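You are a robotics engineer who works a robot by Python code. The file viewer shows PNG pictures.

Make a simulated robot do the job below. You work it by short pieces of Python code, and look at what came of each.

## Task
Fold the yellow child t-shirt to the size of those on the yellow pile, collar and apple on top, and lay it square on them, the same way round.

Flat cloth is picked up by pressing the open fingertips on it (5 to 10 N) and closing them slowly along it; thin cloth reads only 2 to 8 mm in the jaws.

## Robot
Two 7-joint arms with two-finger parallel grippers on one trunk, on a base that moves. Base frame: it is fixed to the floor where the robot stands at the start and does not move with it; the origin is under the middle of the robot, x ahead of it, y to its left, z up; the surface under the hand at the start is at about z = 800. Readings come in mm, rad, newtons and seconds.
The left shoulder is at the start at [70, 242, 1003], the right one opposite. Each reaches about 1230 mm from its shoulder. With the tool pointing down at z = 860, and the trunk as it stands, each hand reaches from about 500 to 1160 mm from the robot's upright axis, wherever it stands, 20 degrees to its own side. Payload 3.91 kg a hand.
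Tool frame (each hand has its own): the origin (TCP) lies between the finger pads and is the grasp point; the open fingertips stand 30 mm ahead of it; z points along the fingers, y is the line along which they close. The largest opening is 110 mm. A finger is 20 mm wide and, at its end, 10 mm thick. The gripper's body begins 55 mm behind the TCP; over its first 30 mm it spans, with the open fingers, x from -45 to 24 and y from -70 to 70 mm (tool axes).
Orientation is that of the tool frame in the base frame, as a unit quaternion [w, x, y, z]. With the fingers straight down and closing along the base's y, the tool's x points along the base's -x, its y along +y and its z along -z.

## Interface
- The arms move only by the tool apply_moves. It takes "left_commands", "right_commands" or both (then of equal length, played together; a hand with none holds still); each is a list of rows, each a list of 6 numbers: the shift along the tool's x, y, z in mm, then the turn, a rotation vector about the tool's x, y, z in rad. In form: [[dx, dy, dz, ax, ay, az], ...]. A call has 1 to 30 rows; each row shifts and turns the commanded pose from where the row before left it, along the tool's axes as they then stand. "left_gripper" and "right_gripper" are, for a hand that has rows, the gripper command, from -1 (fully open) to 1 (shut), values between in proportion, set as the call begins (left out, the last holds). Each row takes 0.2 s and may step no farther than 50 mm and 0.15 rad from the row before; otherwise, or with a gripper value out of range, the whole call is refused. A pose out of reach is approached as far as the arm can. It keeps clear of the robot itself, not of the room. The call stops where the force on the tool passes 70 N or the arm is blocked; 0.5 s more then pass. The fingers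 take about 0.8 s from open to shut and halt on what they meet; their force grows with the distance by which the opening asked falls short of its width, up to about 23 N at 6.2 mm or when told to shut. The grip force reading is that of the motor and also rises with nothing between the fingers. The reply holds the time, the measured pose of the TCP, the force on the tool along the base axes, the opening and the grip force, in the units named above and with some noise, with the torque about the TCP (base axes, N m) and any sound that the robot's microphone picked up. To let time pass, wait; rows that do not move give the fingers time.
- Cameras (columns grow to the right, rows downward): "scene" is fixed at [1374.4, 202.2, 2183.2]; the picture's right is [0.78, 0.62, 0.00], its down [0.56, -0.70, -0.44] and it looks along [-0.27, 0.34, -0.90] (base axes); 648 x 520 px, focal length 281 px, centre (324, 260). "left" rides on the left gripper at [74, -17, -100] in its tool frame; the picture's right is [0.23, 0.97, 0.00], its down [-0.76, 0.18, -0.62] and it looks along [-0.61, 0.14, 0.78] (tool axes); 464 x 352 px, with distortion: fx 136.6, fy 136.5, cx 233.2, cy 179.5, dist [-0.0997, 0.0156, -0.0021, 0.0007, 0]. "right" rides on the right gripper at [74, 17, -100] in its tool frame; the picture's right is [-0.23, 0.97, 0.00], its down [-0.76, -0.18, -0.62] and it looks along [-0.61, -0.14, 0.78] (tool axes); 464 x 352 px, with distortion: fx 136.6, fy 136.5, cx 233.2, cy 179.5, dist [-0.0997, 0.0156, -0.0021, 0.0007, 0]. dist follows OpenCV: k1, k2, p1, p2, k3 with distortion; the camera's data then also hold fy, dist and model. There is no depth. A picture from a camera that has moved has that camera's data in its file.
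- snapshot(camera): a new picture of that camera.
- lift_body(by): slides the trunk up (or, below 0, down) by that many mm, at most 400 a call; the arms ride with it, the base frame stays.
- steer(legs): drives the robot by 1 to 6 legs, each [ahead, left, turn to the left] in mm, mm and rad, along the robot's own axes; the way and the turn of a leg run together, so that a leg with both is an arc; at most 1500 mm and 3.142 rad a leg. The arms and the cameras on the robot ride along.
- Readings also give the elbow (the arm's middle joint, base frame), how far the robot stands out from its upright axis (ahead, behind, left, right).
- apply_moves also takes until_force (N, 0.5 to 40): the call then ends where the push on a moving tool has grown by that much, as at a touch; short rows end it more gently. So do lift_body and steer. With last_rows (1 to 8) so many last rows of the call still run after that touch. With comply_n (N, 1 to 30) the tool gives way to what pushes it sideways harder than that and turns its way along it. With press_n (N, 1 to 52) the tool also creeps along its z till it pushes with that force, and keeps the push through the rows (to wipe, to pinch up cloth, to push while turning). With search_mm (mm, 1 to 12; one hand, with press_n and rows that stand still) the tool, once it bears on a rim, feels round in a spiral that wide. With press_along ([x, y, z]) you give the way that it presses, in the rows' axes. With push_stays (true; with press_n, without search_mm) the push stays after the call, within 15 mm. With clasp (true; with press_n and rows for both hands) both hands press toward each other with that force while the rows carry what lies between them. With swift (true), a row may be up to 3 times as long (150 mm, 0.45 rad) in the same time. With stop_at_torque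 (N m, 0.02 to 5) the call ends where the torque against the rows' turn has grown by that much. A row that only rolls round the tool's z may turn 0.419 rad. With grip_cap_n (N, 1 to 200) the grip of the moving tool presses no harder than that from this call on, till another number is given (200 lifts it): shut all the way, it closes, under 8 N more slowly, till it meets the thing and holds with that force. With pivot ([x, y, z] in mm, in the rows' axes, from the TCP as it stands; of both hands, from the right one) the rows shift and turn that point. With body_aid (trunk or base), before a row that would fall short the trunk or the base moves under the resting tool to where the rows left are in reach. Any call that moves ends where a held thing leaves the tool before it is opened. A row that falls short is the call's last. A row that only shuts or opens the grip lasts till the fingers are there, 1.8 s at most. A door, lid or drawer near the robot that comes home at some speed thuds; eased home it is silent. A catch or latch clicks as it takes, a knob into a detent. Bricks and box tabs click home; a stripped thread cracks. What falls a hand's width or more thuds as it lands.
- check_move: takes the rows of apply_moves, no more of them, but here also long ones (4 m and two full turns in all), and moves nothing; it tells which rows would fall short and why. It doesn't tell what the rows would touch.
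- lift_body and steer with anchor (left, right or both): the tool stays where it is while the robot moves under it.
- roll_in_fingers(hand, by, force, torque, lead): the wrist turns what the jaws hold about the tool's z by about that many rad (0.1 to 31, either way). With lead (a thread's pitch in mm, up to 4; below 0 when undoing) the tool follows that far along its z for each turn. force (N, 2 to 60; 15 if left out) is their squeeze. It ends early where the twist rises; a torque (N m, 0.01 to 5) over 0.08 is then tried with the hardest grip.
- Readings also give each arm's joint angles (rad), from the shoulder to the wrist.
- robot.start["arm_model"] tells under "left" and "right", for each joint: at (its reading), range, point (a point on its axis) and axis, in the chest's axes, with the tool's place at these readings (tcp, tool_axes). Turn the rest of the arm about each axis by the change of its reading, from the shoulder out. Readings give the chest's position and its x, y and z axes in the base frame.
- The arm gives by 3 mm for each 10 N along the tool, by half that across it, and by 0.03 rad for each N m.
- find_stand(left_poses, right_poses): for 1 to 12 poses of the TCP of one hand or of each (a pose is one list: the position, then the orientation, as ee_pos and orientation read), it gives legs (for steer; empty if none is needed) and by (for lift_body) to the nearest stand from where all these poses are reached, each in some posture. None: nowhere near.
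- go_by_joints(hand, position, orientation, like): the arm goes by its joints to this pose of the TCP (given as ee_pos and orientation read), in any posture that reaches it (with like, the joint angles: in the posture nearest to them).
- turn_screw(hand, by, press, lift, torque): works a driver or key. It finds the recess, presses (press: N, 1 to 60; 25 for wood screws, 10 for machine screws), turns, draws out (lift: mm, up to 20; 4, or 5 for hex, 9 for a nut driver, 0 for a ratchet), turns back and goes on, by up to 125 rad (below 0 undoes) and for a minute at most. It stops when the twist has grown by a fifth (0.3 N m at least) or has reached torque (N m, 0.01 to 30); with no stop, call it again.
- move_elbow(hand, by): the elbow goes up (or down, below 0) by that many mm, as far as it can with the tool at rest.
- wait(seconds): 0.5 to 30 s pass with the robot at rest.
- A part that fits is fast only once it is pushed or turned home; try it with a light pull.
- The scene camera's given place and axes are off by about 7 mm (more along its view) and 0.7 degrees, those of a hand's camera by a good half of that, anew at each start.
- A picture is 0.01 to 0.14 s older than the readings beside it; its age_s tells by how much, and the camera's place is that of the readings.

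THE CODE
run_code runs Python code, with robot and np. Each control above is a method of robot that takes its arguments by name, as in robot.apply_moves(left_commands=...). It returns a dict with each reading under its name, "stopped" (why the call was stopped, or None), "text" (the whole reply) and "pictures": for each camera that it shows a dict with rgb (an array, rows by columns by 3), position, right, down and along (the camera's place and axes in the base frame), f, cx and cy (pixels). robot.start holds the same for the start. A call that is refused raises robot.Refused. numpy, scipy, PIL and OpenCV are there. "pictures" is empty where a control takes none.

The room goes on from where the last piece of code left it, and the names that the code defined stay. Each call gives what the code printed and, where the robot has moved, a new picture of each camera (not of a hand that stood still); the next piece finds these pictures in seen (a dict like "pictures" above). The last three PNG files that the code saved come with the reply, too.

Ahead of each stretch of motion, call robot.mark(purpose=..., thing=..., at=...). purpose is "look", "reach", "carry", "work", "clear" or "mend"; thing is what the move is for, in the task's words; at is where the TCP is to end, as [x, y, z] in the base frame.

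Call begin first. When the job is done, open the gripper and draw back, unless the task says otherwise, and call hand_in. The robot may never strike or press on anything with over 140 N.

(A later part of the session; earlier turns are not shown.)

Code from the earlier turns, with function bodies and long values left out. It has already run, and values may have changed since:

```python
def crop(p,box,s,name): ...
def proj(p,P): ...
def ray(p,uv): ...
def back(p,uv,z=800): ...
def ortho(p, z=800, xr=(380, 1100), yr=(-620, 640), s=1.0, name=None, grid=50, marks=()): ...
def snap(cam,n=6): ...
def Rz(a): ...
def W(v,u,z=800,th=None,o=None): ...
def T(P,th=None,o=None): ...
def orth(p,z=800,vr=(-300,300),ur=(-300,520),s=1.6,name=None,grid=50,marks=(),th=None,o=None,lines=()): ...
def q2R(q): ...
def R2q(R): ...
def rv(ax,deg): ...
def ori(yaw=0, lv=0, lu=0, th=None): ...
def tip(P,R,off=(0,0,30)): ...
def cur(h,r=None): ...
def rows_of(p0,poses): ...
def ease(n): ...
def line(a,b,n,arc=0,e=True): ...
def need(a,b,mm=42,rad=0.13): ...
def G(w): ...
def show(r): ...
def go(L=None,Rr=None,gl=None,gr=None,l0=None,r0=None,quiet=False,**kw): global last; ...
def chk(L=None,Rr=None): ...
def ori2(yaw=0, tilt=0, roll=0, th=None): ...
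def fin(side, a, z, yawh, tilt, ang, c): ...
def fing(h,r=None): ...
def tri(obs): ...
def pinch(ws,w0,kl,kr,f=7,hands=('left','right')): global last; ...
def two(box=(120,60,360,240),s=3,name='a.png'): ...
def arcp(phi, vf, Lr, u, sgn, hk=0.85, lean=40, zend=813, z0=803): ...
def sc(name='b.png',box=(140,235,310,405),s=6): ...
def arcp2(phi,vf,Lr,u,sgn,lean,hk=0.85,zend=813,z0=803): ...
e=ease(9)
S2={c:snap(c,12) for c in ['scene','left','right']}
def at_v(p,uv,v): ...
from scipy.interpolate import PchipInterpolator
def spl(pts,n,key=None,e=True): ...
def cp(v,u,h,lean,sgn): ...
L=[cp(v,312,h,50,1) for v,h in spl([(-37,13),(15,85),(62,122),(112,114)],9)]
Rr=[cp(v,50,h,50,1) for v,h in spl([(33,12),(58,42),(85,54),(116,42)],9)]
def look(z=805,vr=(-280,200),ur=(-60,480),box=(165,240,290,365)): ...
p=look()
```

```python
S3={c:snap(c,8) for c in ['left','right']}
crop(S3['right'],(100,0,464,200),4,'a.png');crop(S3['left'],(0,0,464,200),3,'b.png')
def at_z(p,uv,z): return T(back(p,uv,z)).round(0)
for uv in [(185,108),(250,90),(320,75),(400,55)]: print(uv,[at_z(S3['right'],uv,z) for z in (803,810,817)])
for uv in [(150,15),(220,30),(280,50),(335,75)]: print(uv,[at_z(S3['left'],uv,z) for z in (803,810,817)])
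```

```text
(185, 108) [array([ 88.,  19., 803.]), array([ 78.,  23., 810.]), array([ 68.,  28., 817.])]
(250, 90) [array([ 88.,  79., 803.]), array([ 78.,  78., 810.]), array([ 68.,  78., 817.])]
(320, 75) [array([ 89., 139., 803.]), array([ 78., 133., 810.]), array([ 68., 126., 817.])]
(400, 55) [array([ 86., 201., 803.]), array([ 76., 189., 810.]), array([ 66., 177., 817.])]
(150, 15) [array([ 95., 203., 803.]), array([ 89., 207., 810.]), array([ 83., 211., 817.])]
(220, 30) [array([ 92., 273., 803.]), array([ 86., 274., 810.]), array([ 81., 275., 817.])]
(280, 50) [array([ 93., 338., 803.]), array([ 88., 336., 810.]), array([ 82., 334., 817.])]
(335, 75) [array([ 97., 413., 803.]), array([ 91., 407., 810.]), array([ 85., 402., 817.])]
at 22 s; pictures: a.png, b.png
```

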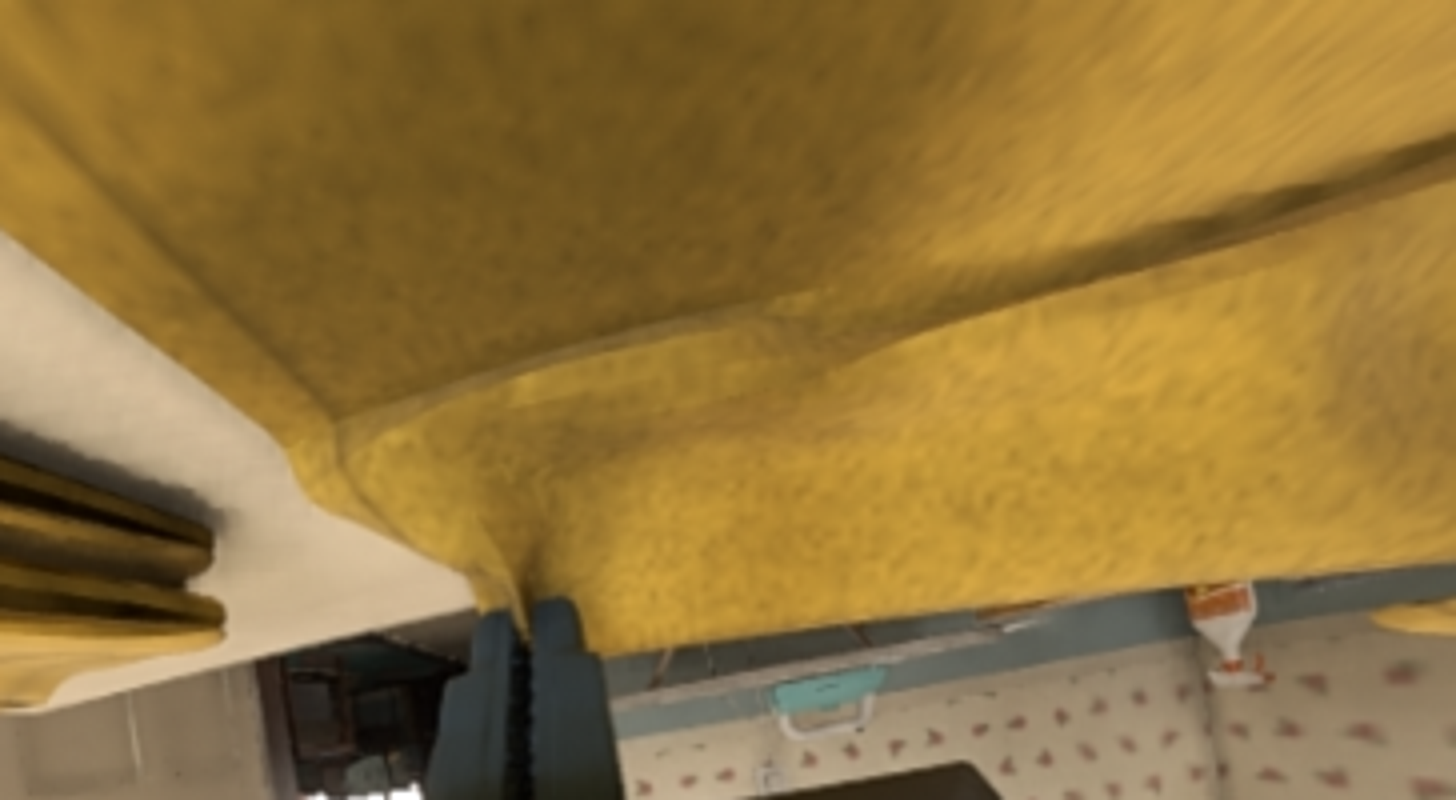

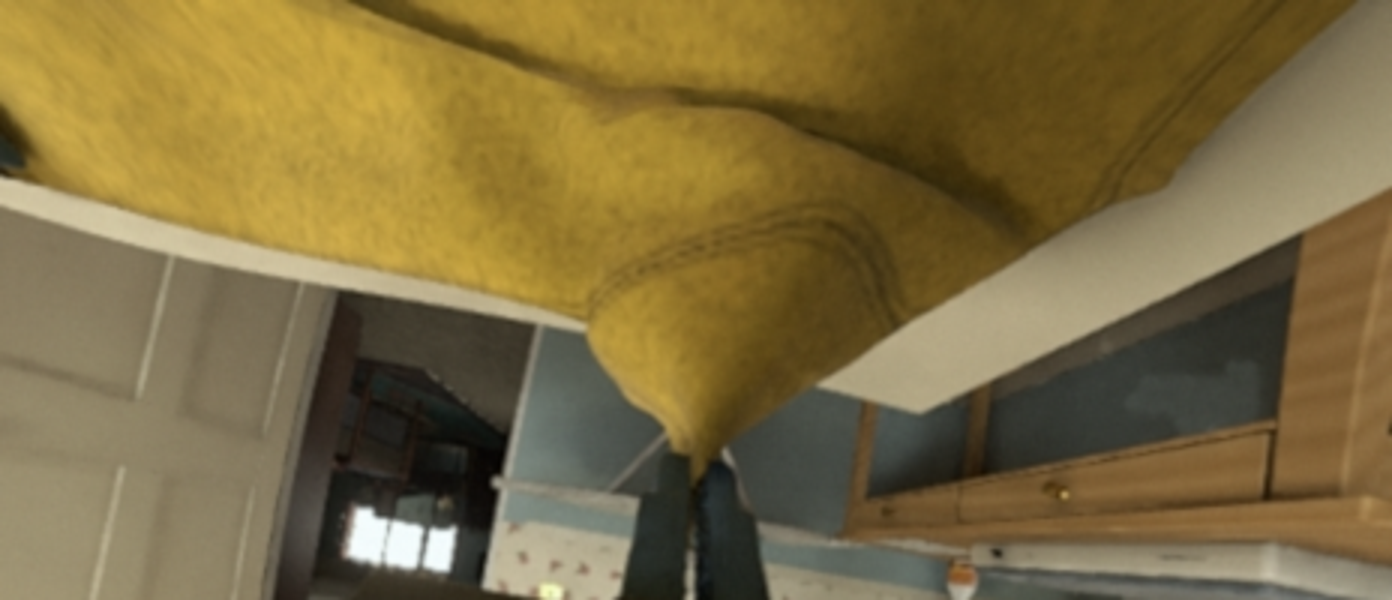

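```python
e=ease(6)
L=[cp(v,312,h,50-20*s,1) for (v,h),s in zip(spl([(112,114),(168,88),(214,42)],6),e)]
Rr=[cp(v,50,h,50-20*s,1) for (v,h),s in zip(spl([(116,42),(136,31),(152,16)],6),e)]
robot.mark(purpose='mend',thing='pull the crease out of the far flap of the yellow t-shirt',at=[float(a) for a in L[-1][0]])
chk(L,Rr); go(L,Rr)
p=look(vr=(-280,280)); two((0,0,464,220),2,'c.png')
```

```text
every row is in reach
t 24.2 stopped None
left tip(v,u,z) [222.3 311.7 850.8] F [-0.1, -0.1, 0.0] open 4.5 grip 5.2 q [1.653, 0.969, -2.053, 1.759, 0.955, -0.997, 1.429]
right tip(v,u,z) [159.6  51.2 825. ] F [-0.4, 0.0, 0.1] open 3.7 grip 22.8 q [1.557, 0.201, -1.974, 1.461, -2.079, 0.89, -1.958]
at 24 s; pictures: scene, right, left, b.png, a.png, c.png
```

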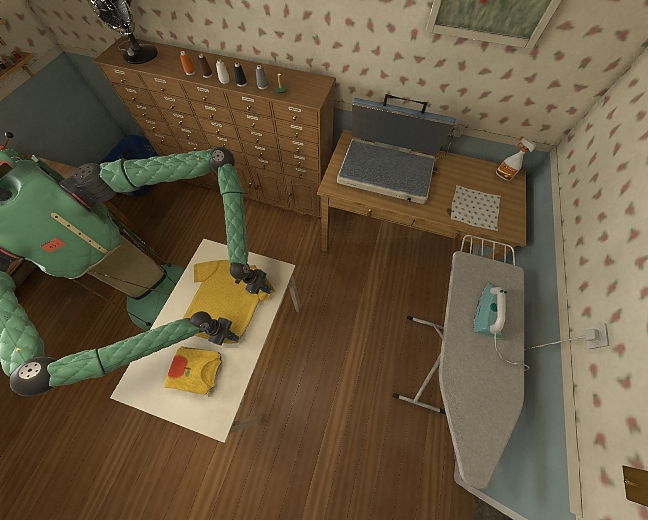

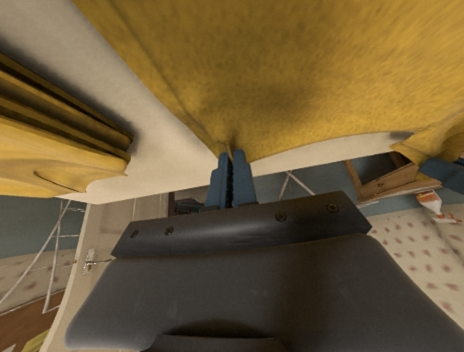

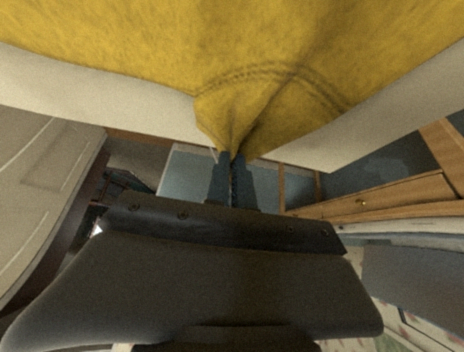

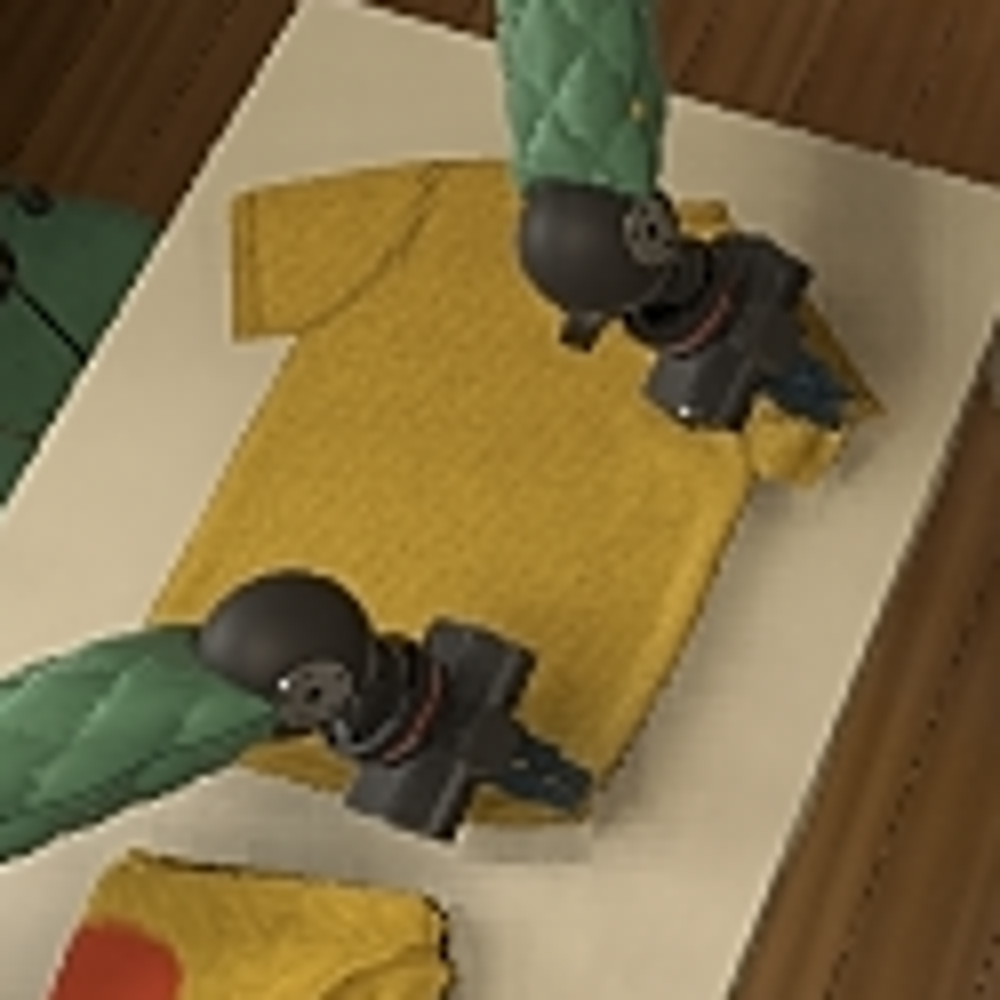

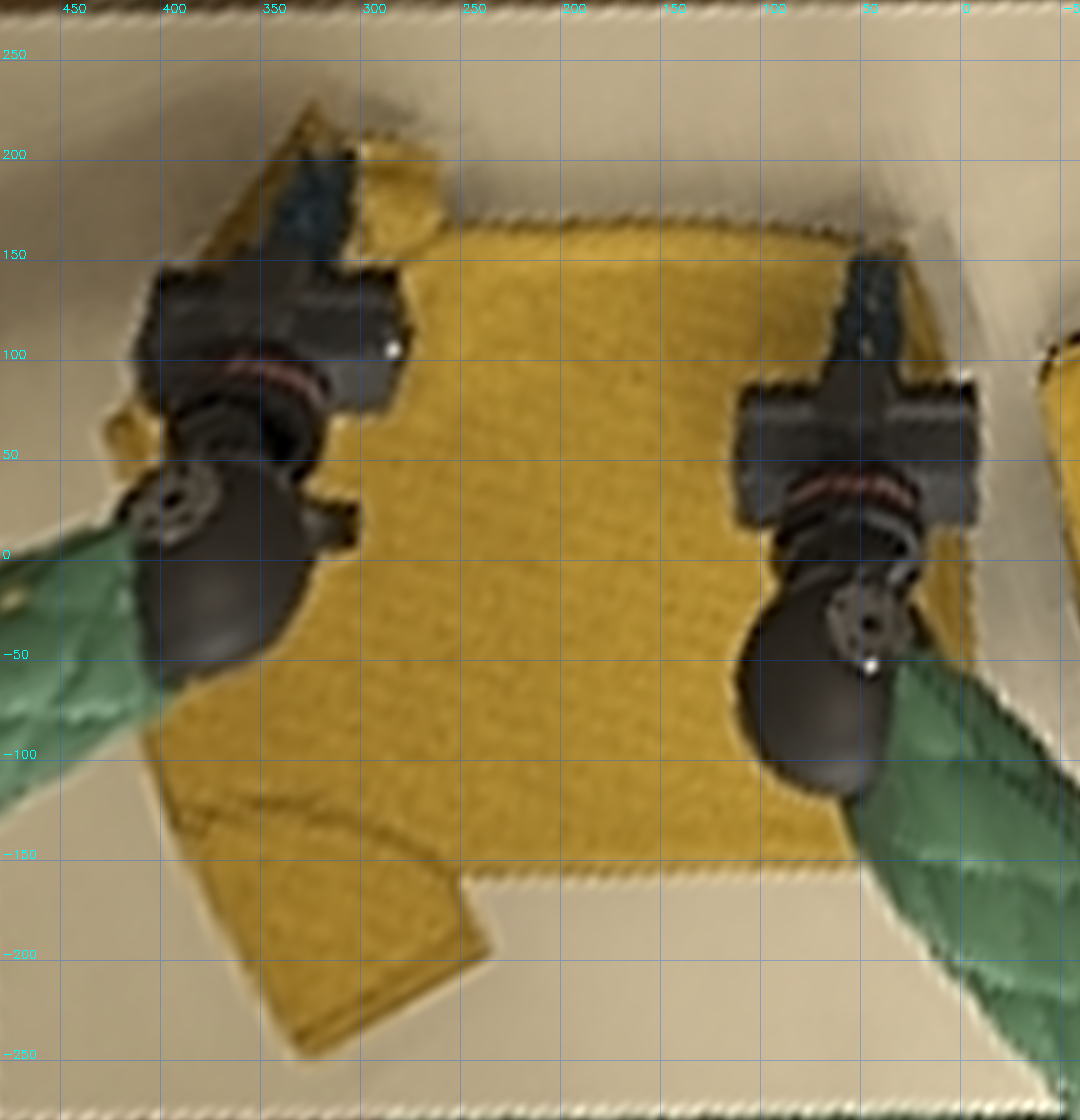

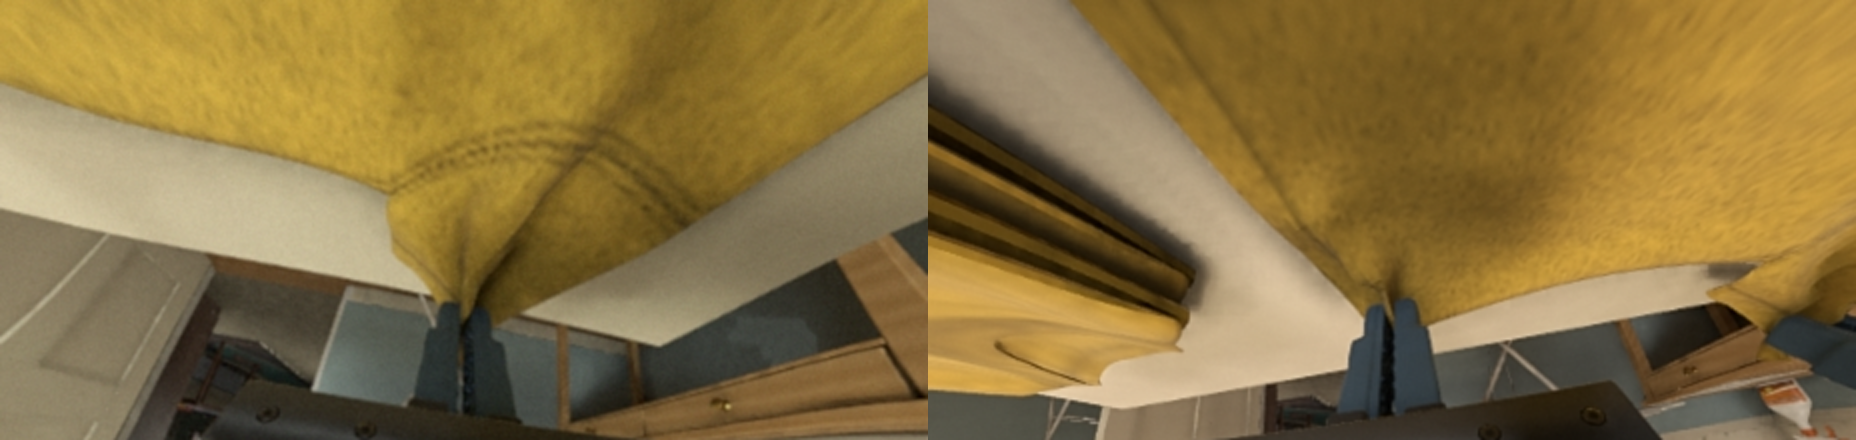

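```python
n=13; e=ease(n); key=[0,.25,.48,.63,.84,1]
L=[cp(v,312,h,30+22*min(1,1.4*s),1) for (v,h),s in zip(spl([(214,42),(160,75),(110,100),(75,88),(30,45),(2,17)],n,key),e)]
Rr=[cp(v,50,h,30+22*min(1,1.4*s),1) for (v,h),s in zip(spl([(152,16),(132,32),(112,41),(99,36),(86,24),(77,15)],n,key),e)]
robot.mark(purpose='work',thing='fold the far side of the yellow t-shirt in',at=[float(a) for a in L[-1][0]])
chk(L,Rr); go(L,Rr)
p=look(); two((0,0,464,220),2,'c.png')
```

```text
every row is in reach
t 27.4 stopped None
left tip(v,u,z) [  8.7 313.3 827.5] F [0.3, 0.1, 0.1] open 4.6 grip 4.6 q [1.484, 1.077, -2.131, 2.274, 0.161, -1.375, 1.983]
right tip(v,u,z) [ 83.9  49.7 825.3] F [0.1, 0.1, 0.3] open 3.7 grip 22.8 q [1.466, 0.342, -1.979, 1.777, -2.808, 0.998, -1.47]
at 27 s; pictures: scene, right, left, b.png, a.png, c.png
```

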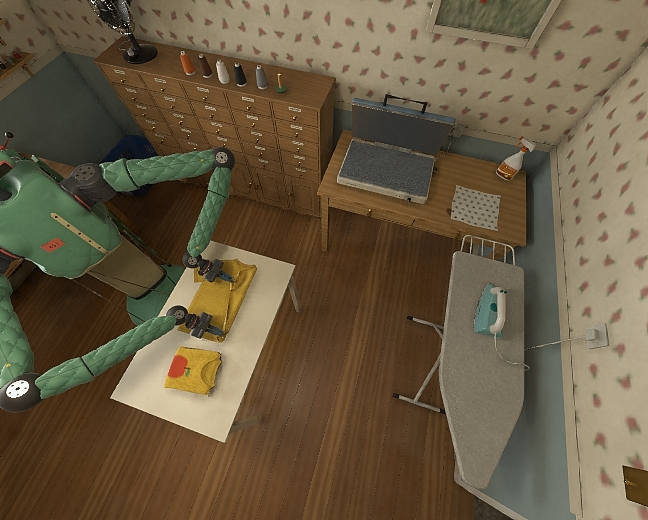

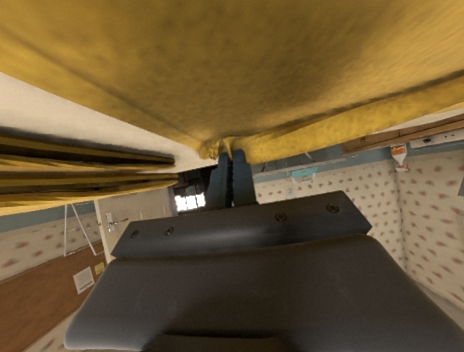

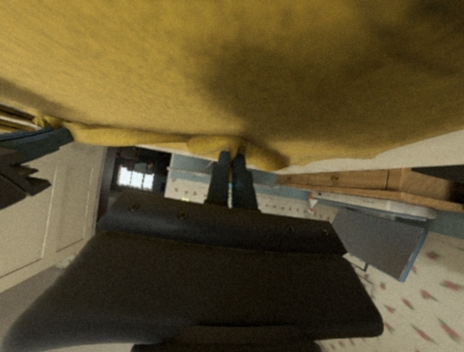

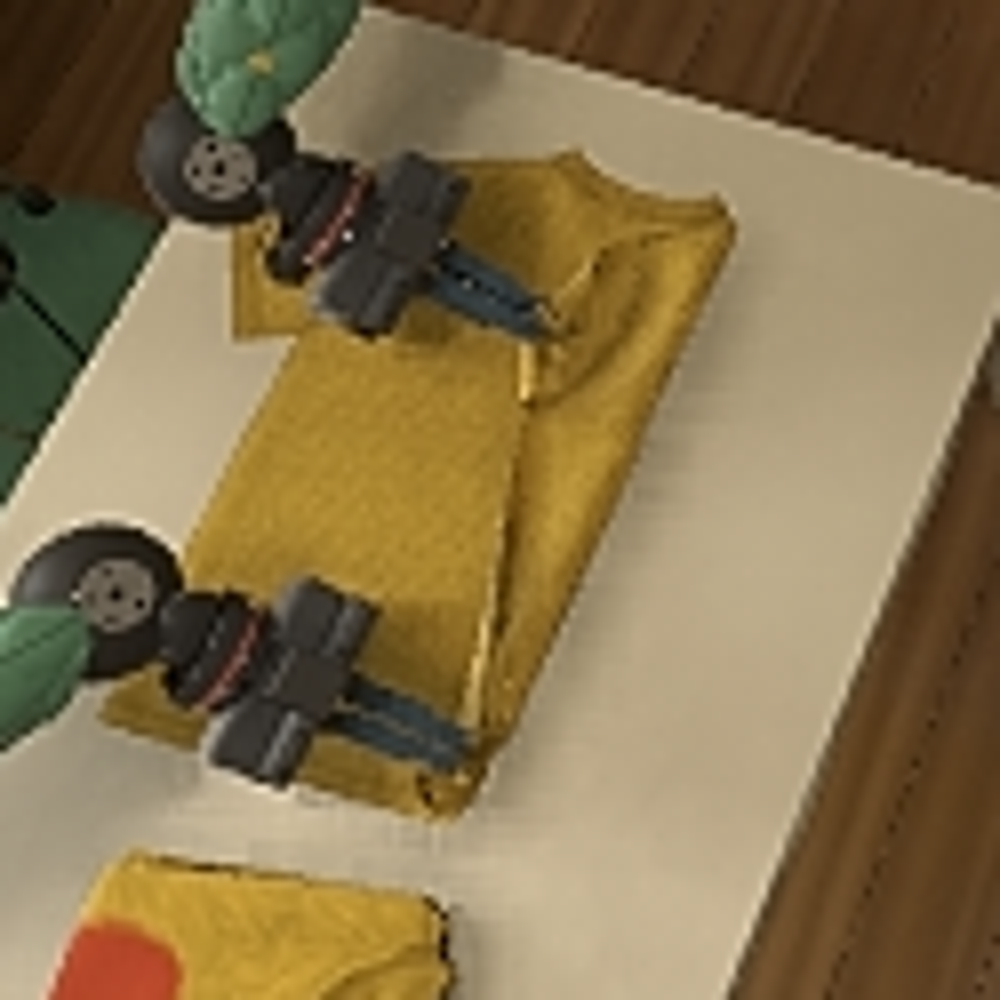

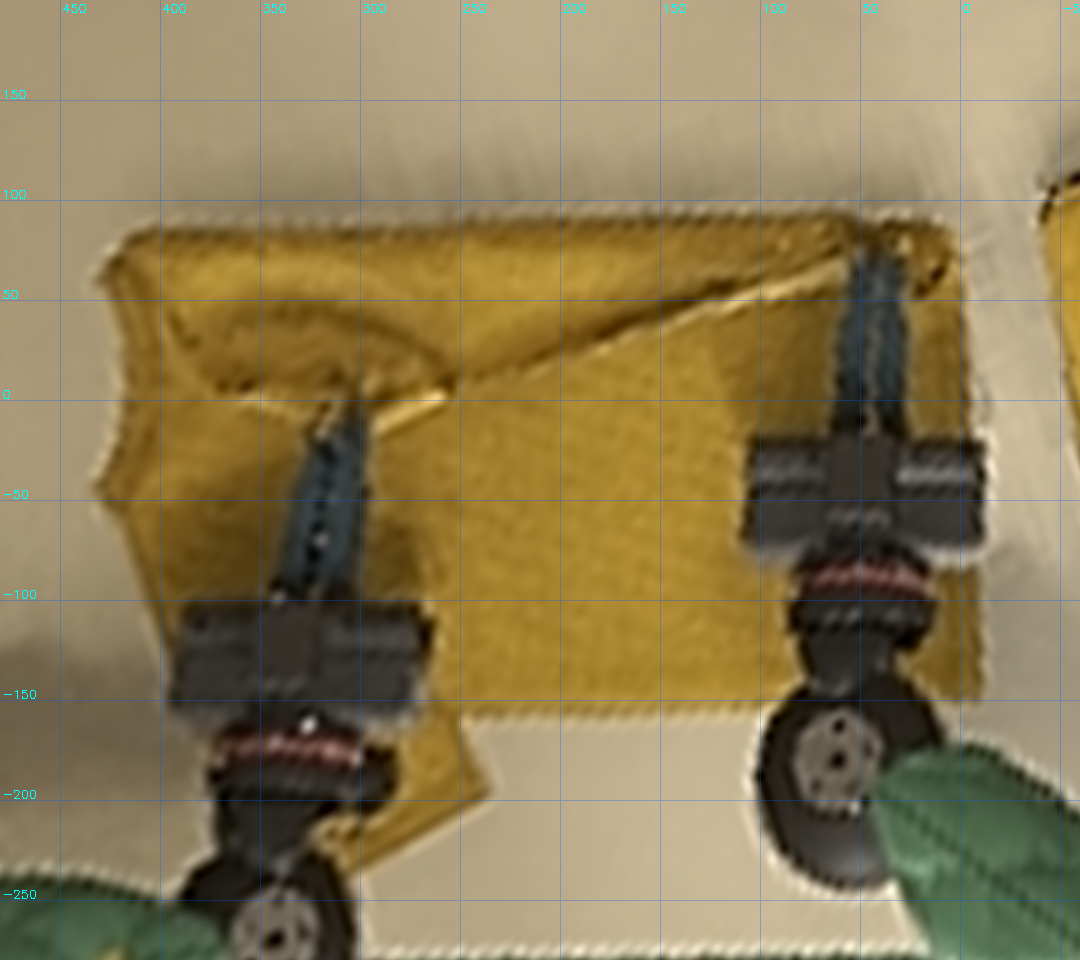

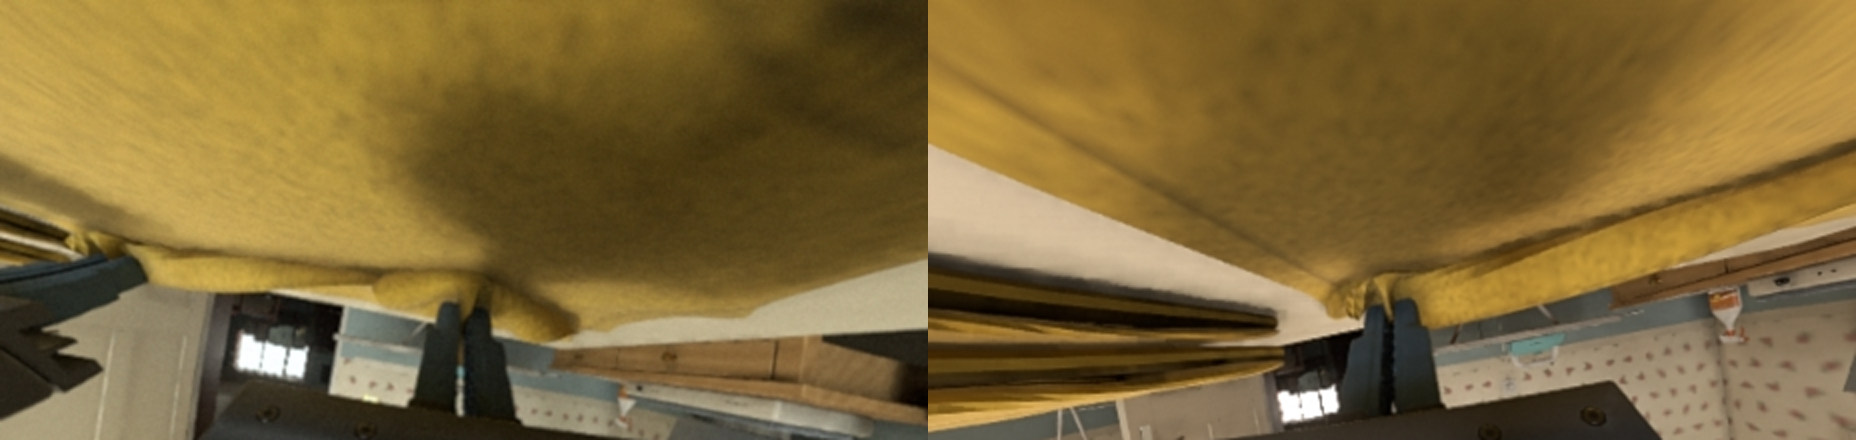

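```python
L=[cp(v,313,h,52,1) for v,h in [(2,17),(1,17),(-5,17),(-18,19),(-36,25),(-55,38)]]
Rr=[cp(v,50,h,52,1) for v,h in [(77,15),(76,15),(70,15),(58,17),(40,23),(22,36)]]
robot.mark(purpose='clear',thing='far side of the yellow t-shirt',at=[float(a) for a in L[-1][0]])
chk(L,Rr); go(L,Rr,gl=40,gr=40)
p=look(); two((0,0,464,220),2,'c.png')
```

```text
every row is in reach
t 29.1 stopped None
left tip(v,u,z) [-49.7 313.  849.6] F [0.0, 0.4, 0.3] open 39.6 grip 0.0 q [1.485, 1.084, -2.15, 2.398, 0.141, -1.499, 2.014]
right tip(v,u,z) [ 28.3  49.6 847.1] F [-0.5, -0.2, 0.0] open 39.7 grip 0.0 q [1.485, 0.396, -1.981, 1.925, -2.824, 1.087, -1.445]
at 29 s; pictures: scene, right, left, b.png, a.png, c.png
```

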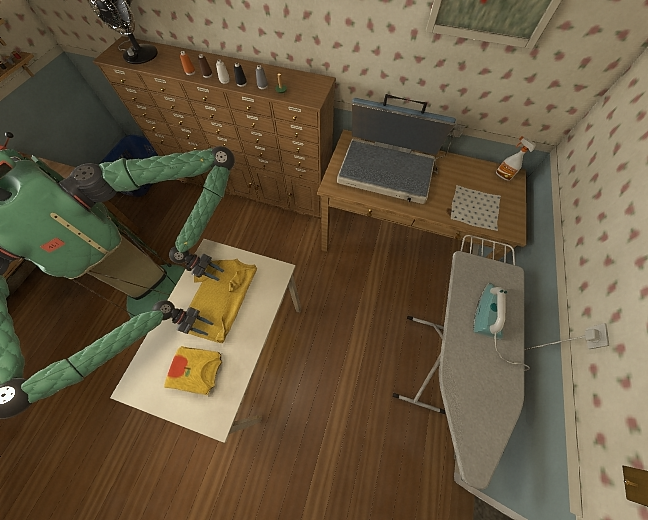

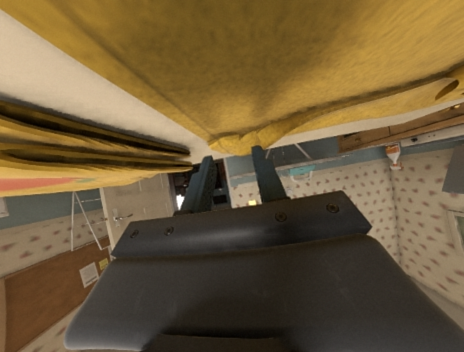

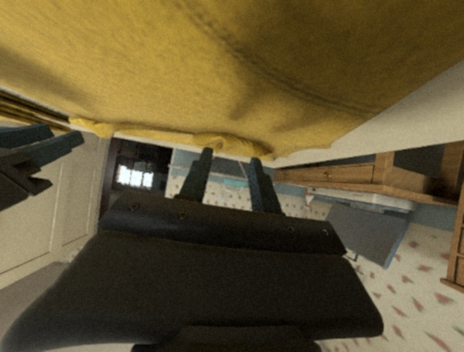

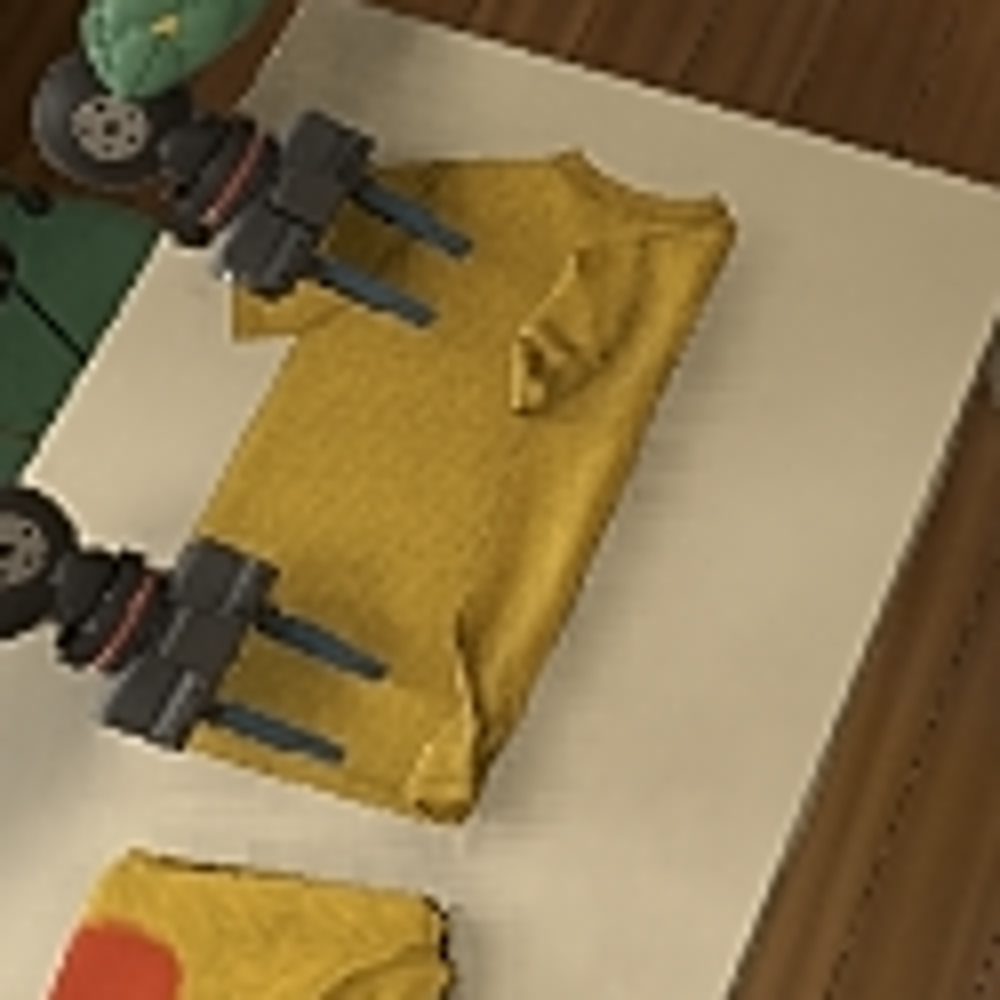

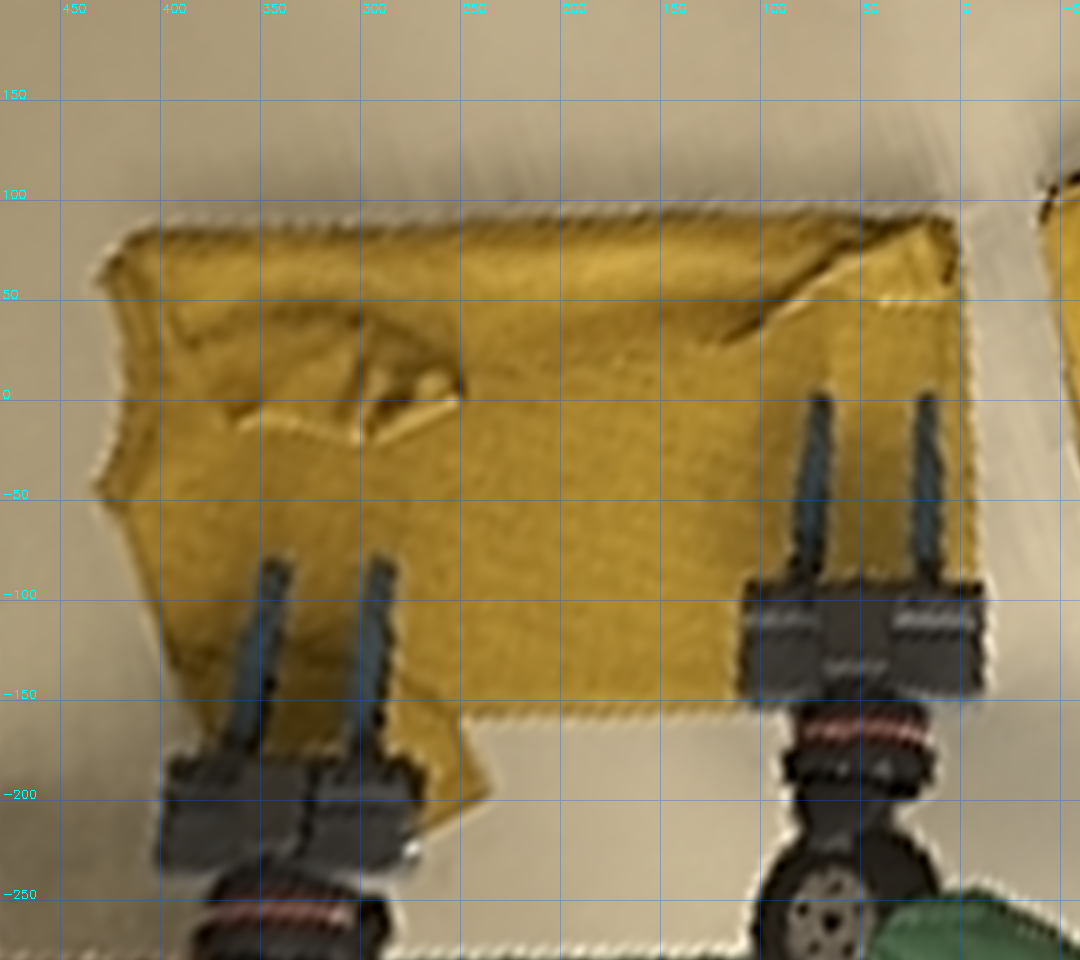

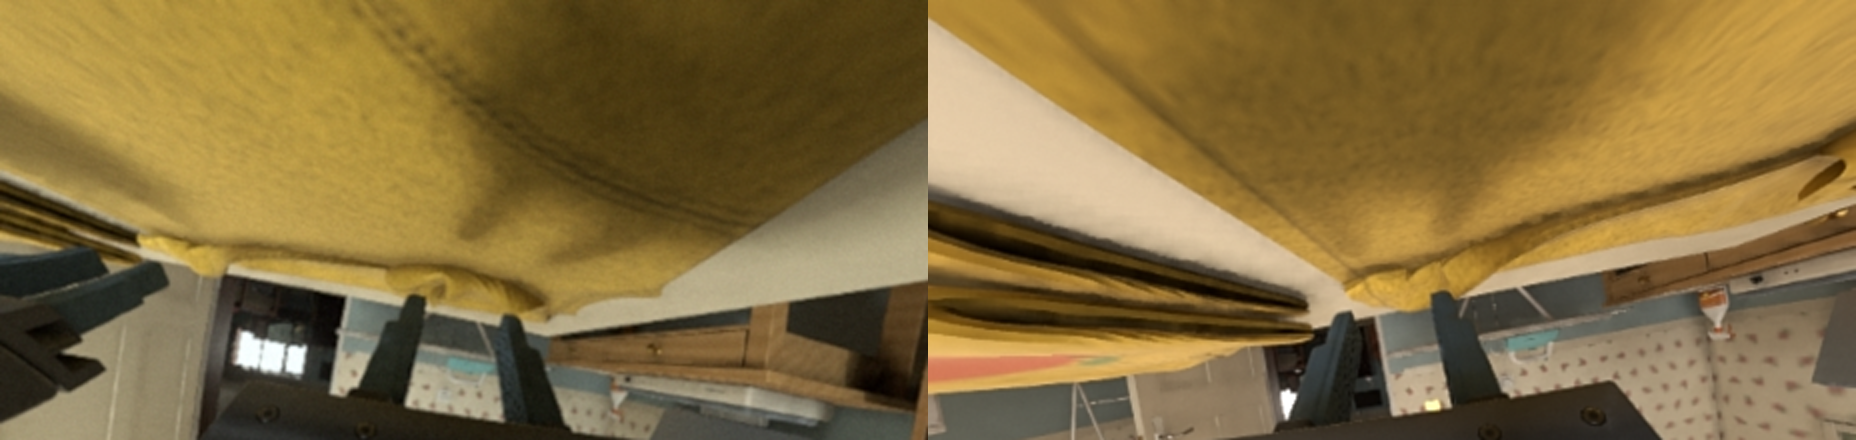

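```python
S4={c:snap(c,6) for c in ['scene','left','right']}
tl=tip(W(45,312,865),ori(lv=-10)); tr=tip(W(100,42,865),ori(lv=-10))
robot.mark(purpose='mend',thing='curled sleeve end and hem corner of the yellow t-shirt',at=[float(a) for a in tl[0]])
n=max(need(cur('left'),tl),need(cur('right'),tr))
go(line(cur('left'),tl,n,arc=10),line(cur('right'),tr,n,arc=10),gl=34,gr=30)
S5={c:snap(c,6) for c in ['scene','left','right']}
orth(S5['left'],z=812,vr=(-80,120),ur=(180,460),s=4,name='a.png',grid=25)
orth(S5['right'],z=812,vr=(-30,130),ur=(-40,220),s=4,name='b.png',grid=25)
two((100,0,400,190),3,'c.png')
```

```text
t 31.3 stopped None
left tip(v,u,z) [ 44.8 311.5 864.4] F [0.2, -0.1, 0.0] open 33.6 grip 0.0 q [1.684, 1.073, -2.025, 2.032, 1.269, -1.194, 1.381]
right tip(v,u,z) [ 99.6  41.5 865. ] F [0.0, -0.5, -0.1] open 29.7 grip 0.0 q [1.62, 0.223, -1.934, 1.477, -1.646, 1.108, -2.203]
at 31 s; pictures: scene, right, left, a.png, b.png, c.png
```

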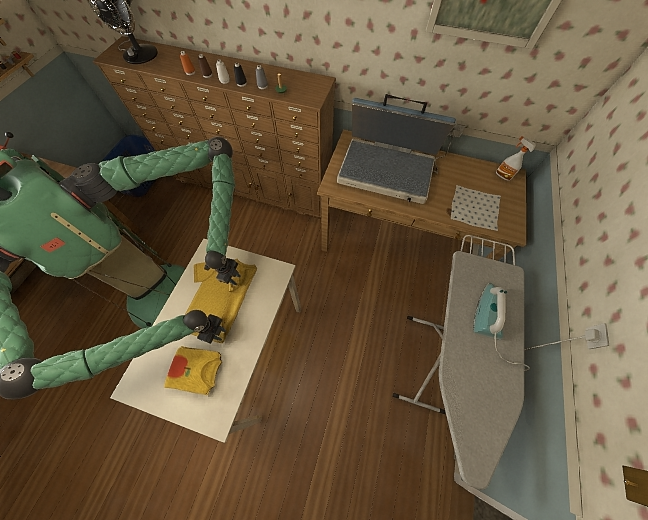

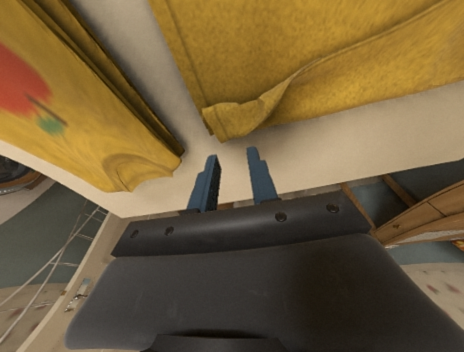

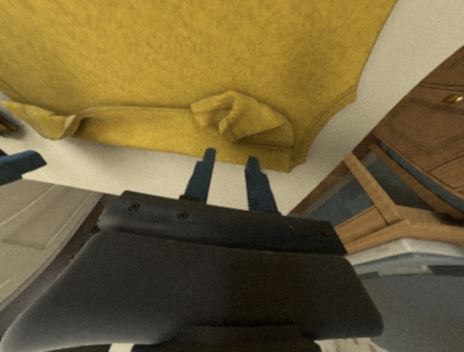

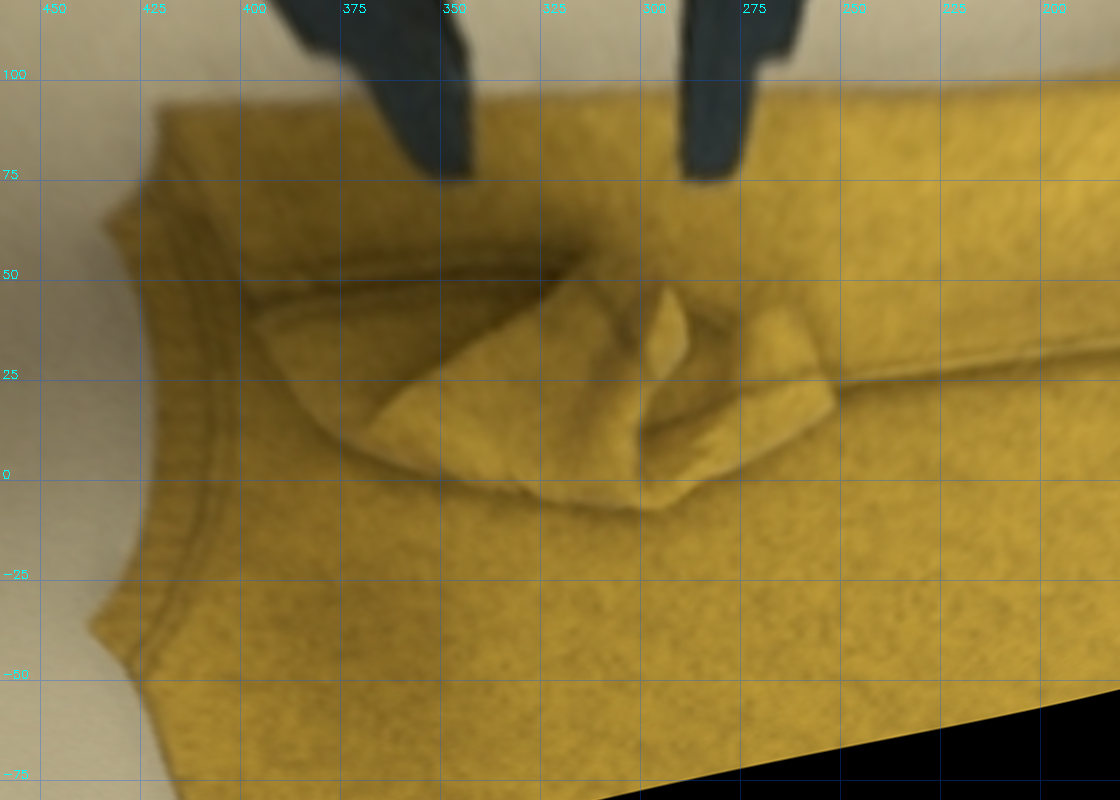

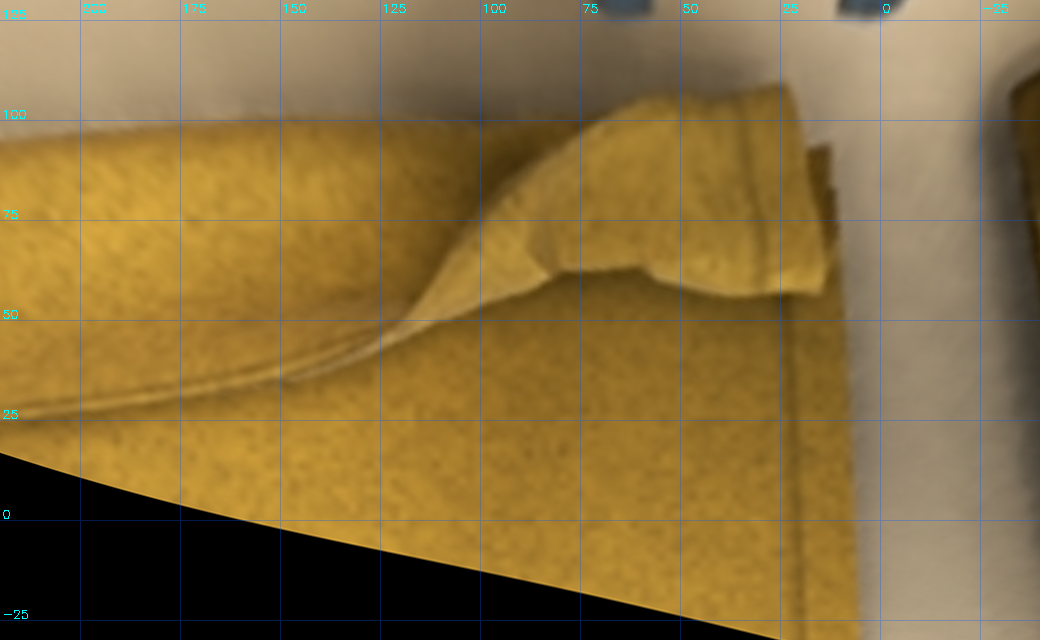

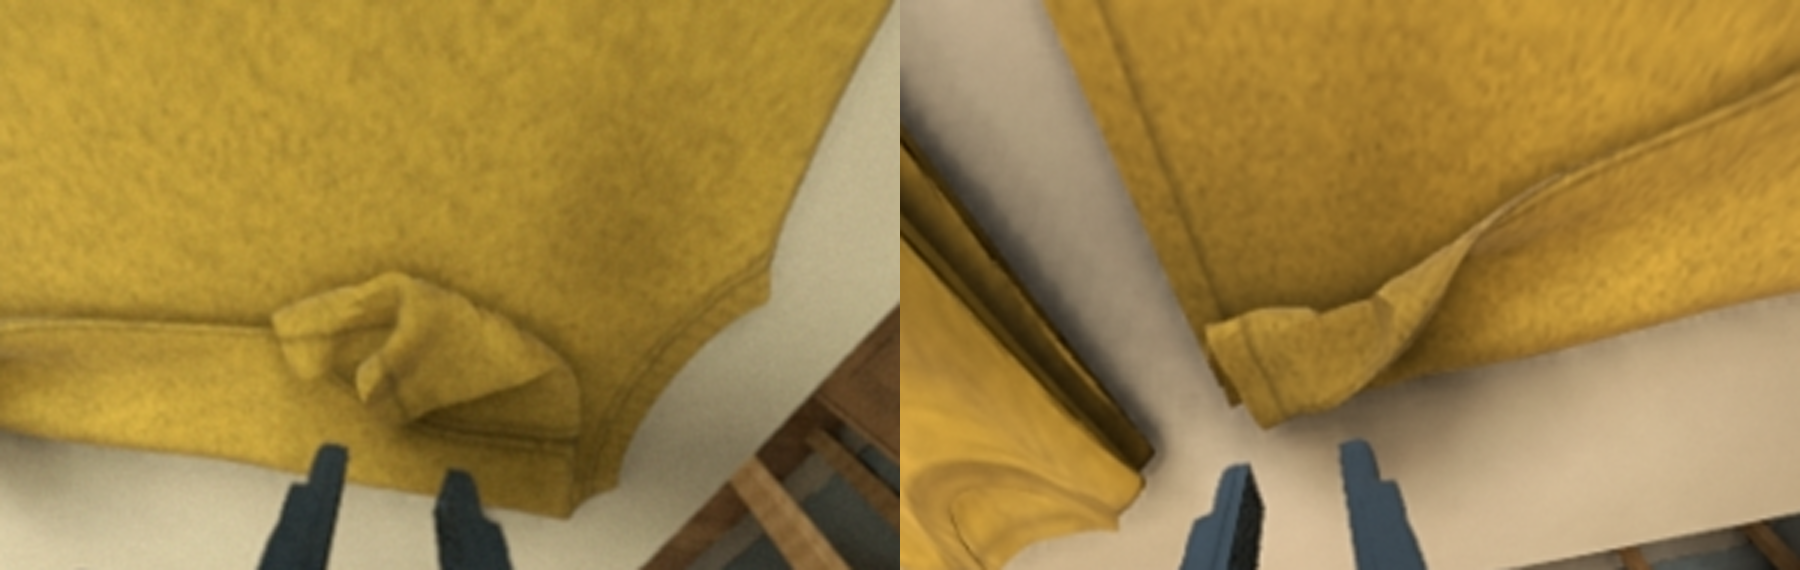

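```python
n=16; key=[0,.2,.32,.5,.7,.88,1]
L=[tip(W(v,u,z),ori(lv=-10)) for v,u,z in spl([(45,312,864),(67,296,834),(60,294,818),(28,294,812),(-18,296,810.5),(-62,300,810),(-82,302,828)],n,key,e=False)]
Rr=[tip(W(v,u,z),ori(lv=-10)) for v,u,z in spl([(100,42,865),(127,45,838),(120,46,822),(88,46,821),(58,45,815),(28,44,811.5),(8,44,828)],n,key,e=False)]
robot.mark(purpose='mend',thing='brush the curled sleeve end and hem corner of the yellow t-shirt flat',at=[float(a) for a in L[-1][0]])
go(L,Rr)
p=look(); two((60,0,420,190),2.5,'c.png')
```

```text
t 35.1 stopped None
left tip(v,u,z) [-81.3 301.9 827.1] F [0.2, -0.1, 0.3] open 33.6 grip 0.1 q [1.606, 1.096, -2.063, 2.267, 1.072, -1.216, 1.651]
right tip(v,u,z) [  8.6  44.6 827.8] F [-0.2, -0.4, -0.4] open 29.7 grip 0.0 q [1.616, 0.3, -1.993, 1.703, -1.766, 1.072, -2.016]
at 35 s; pictures: scene, right, left, b.png, a.png, c.png
```

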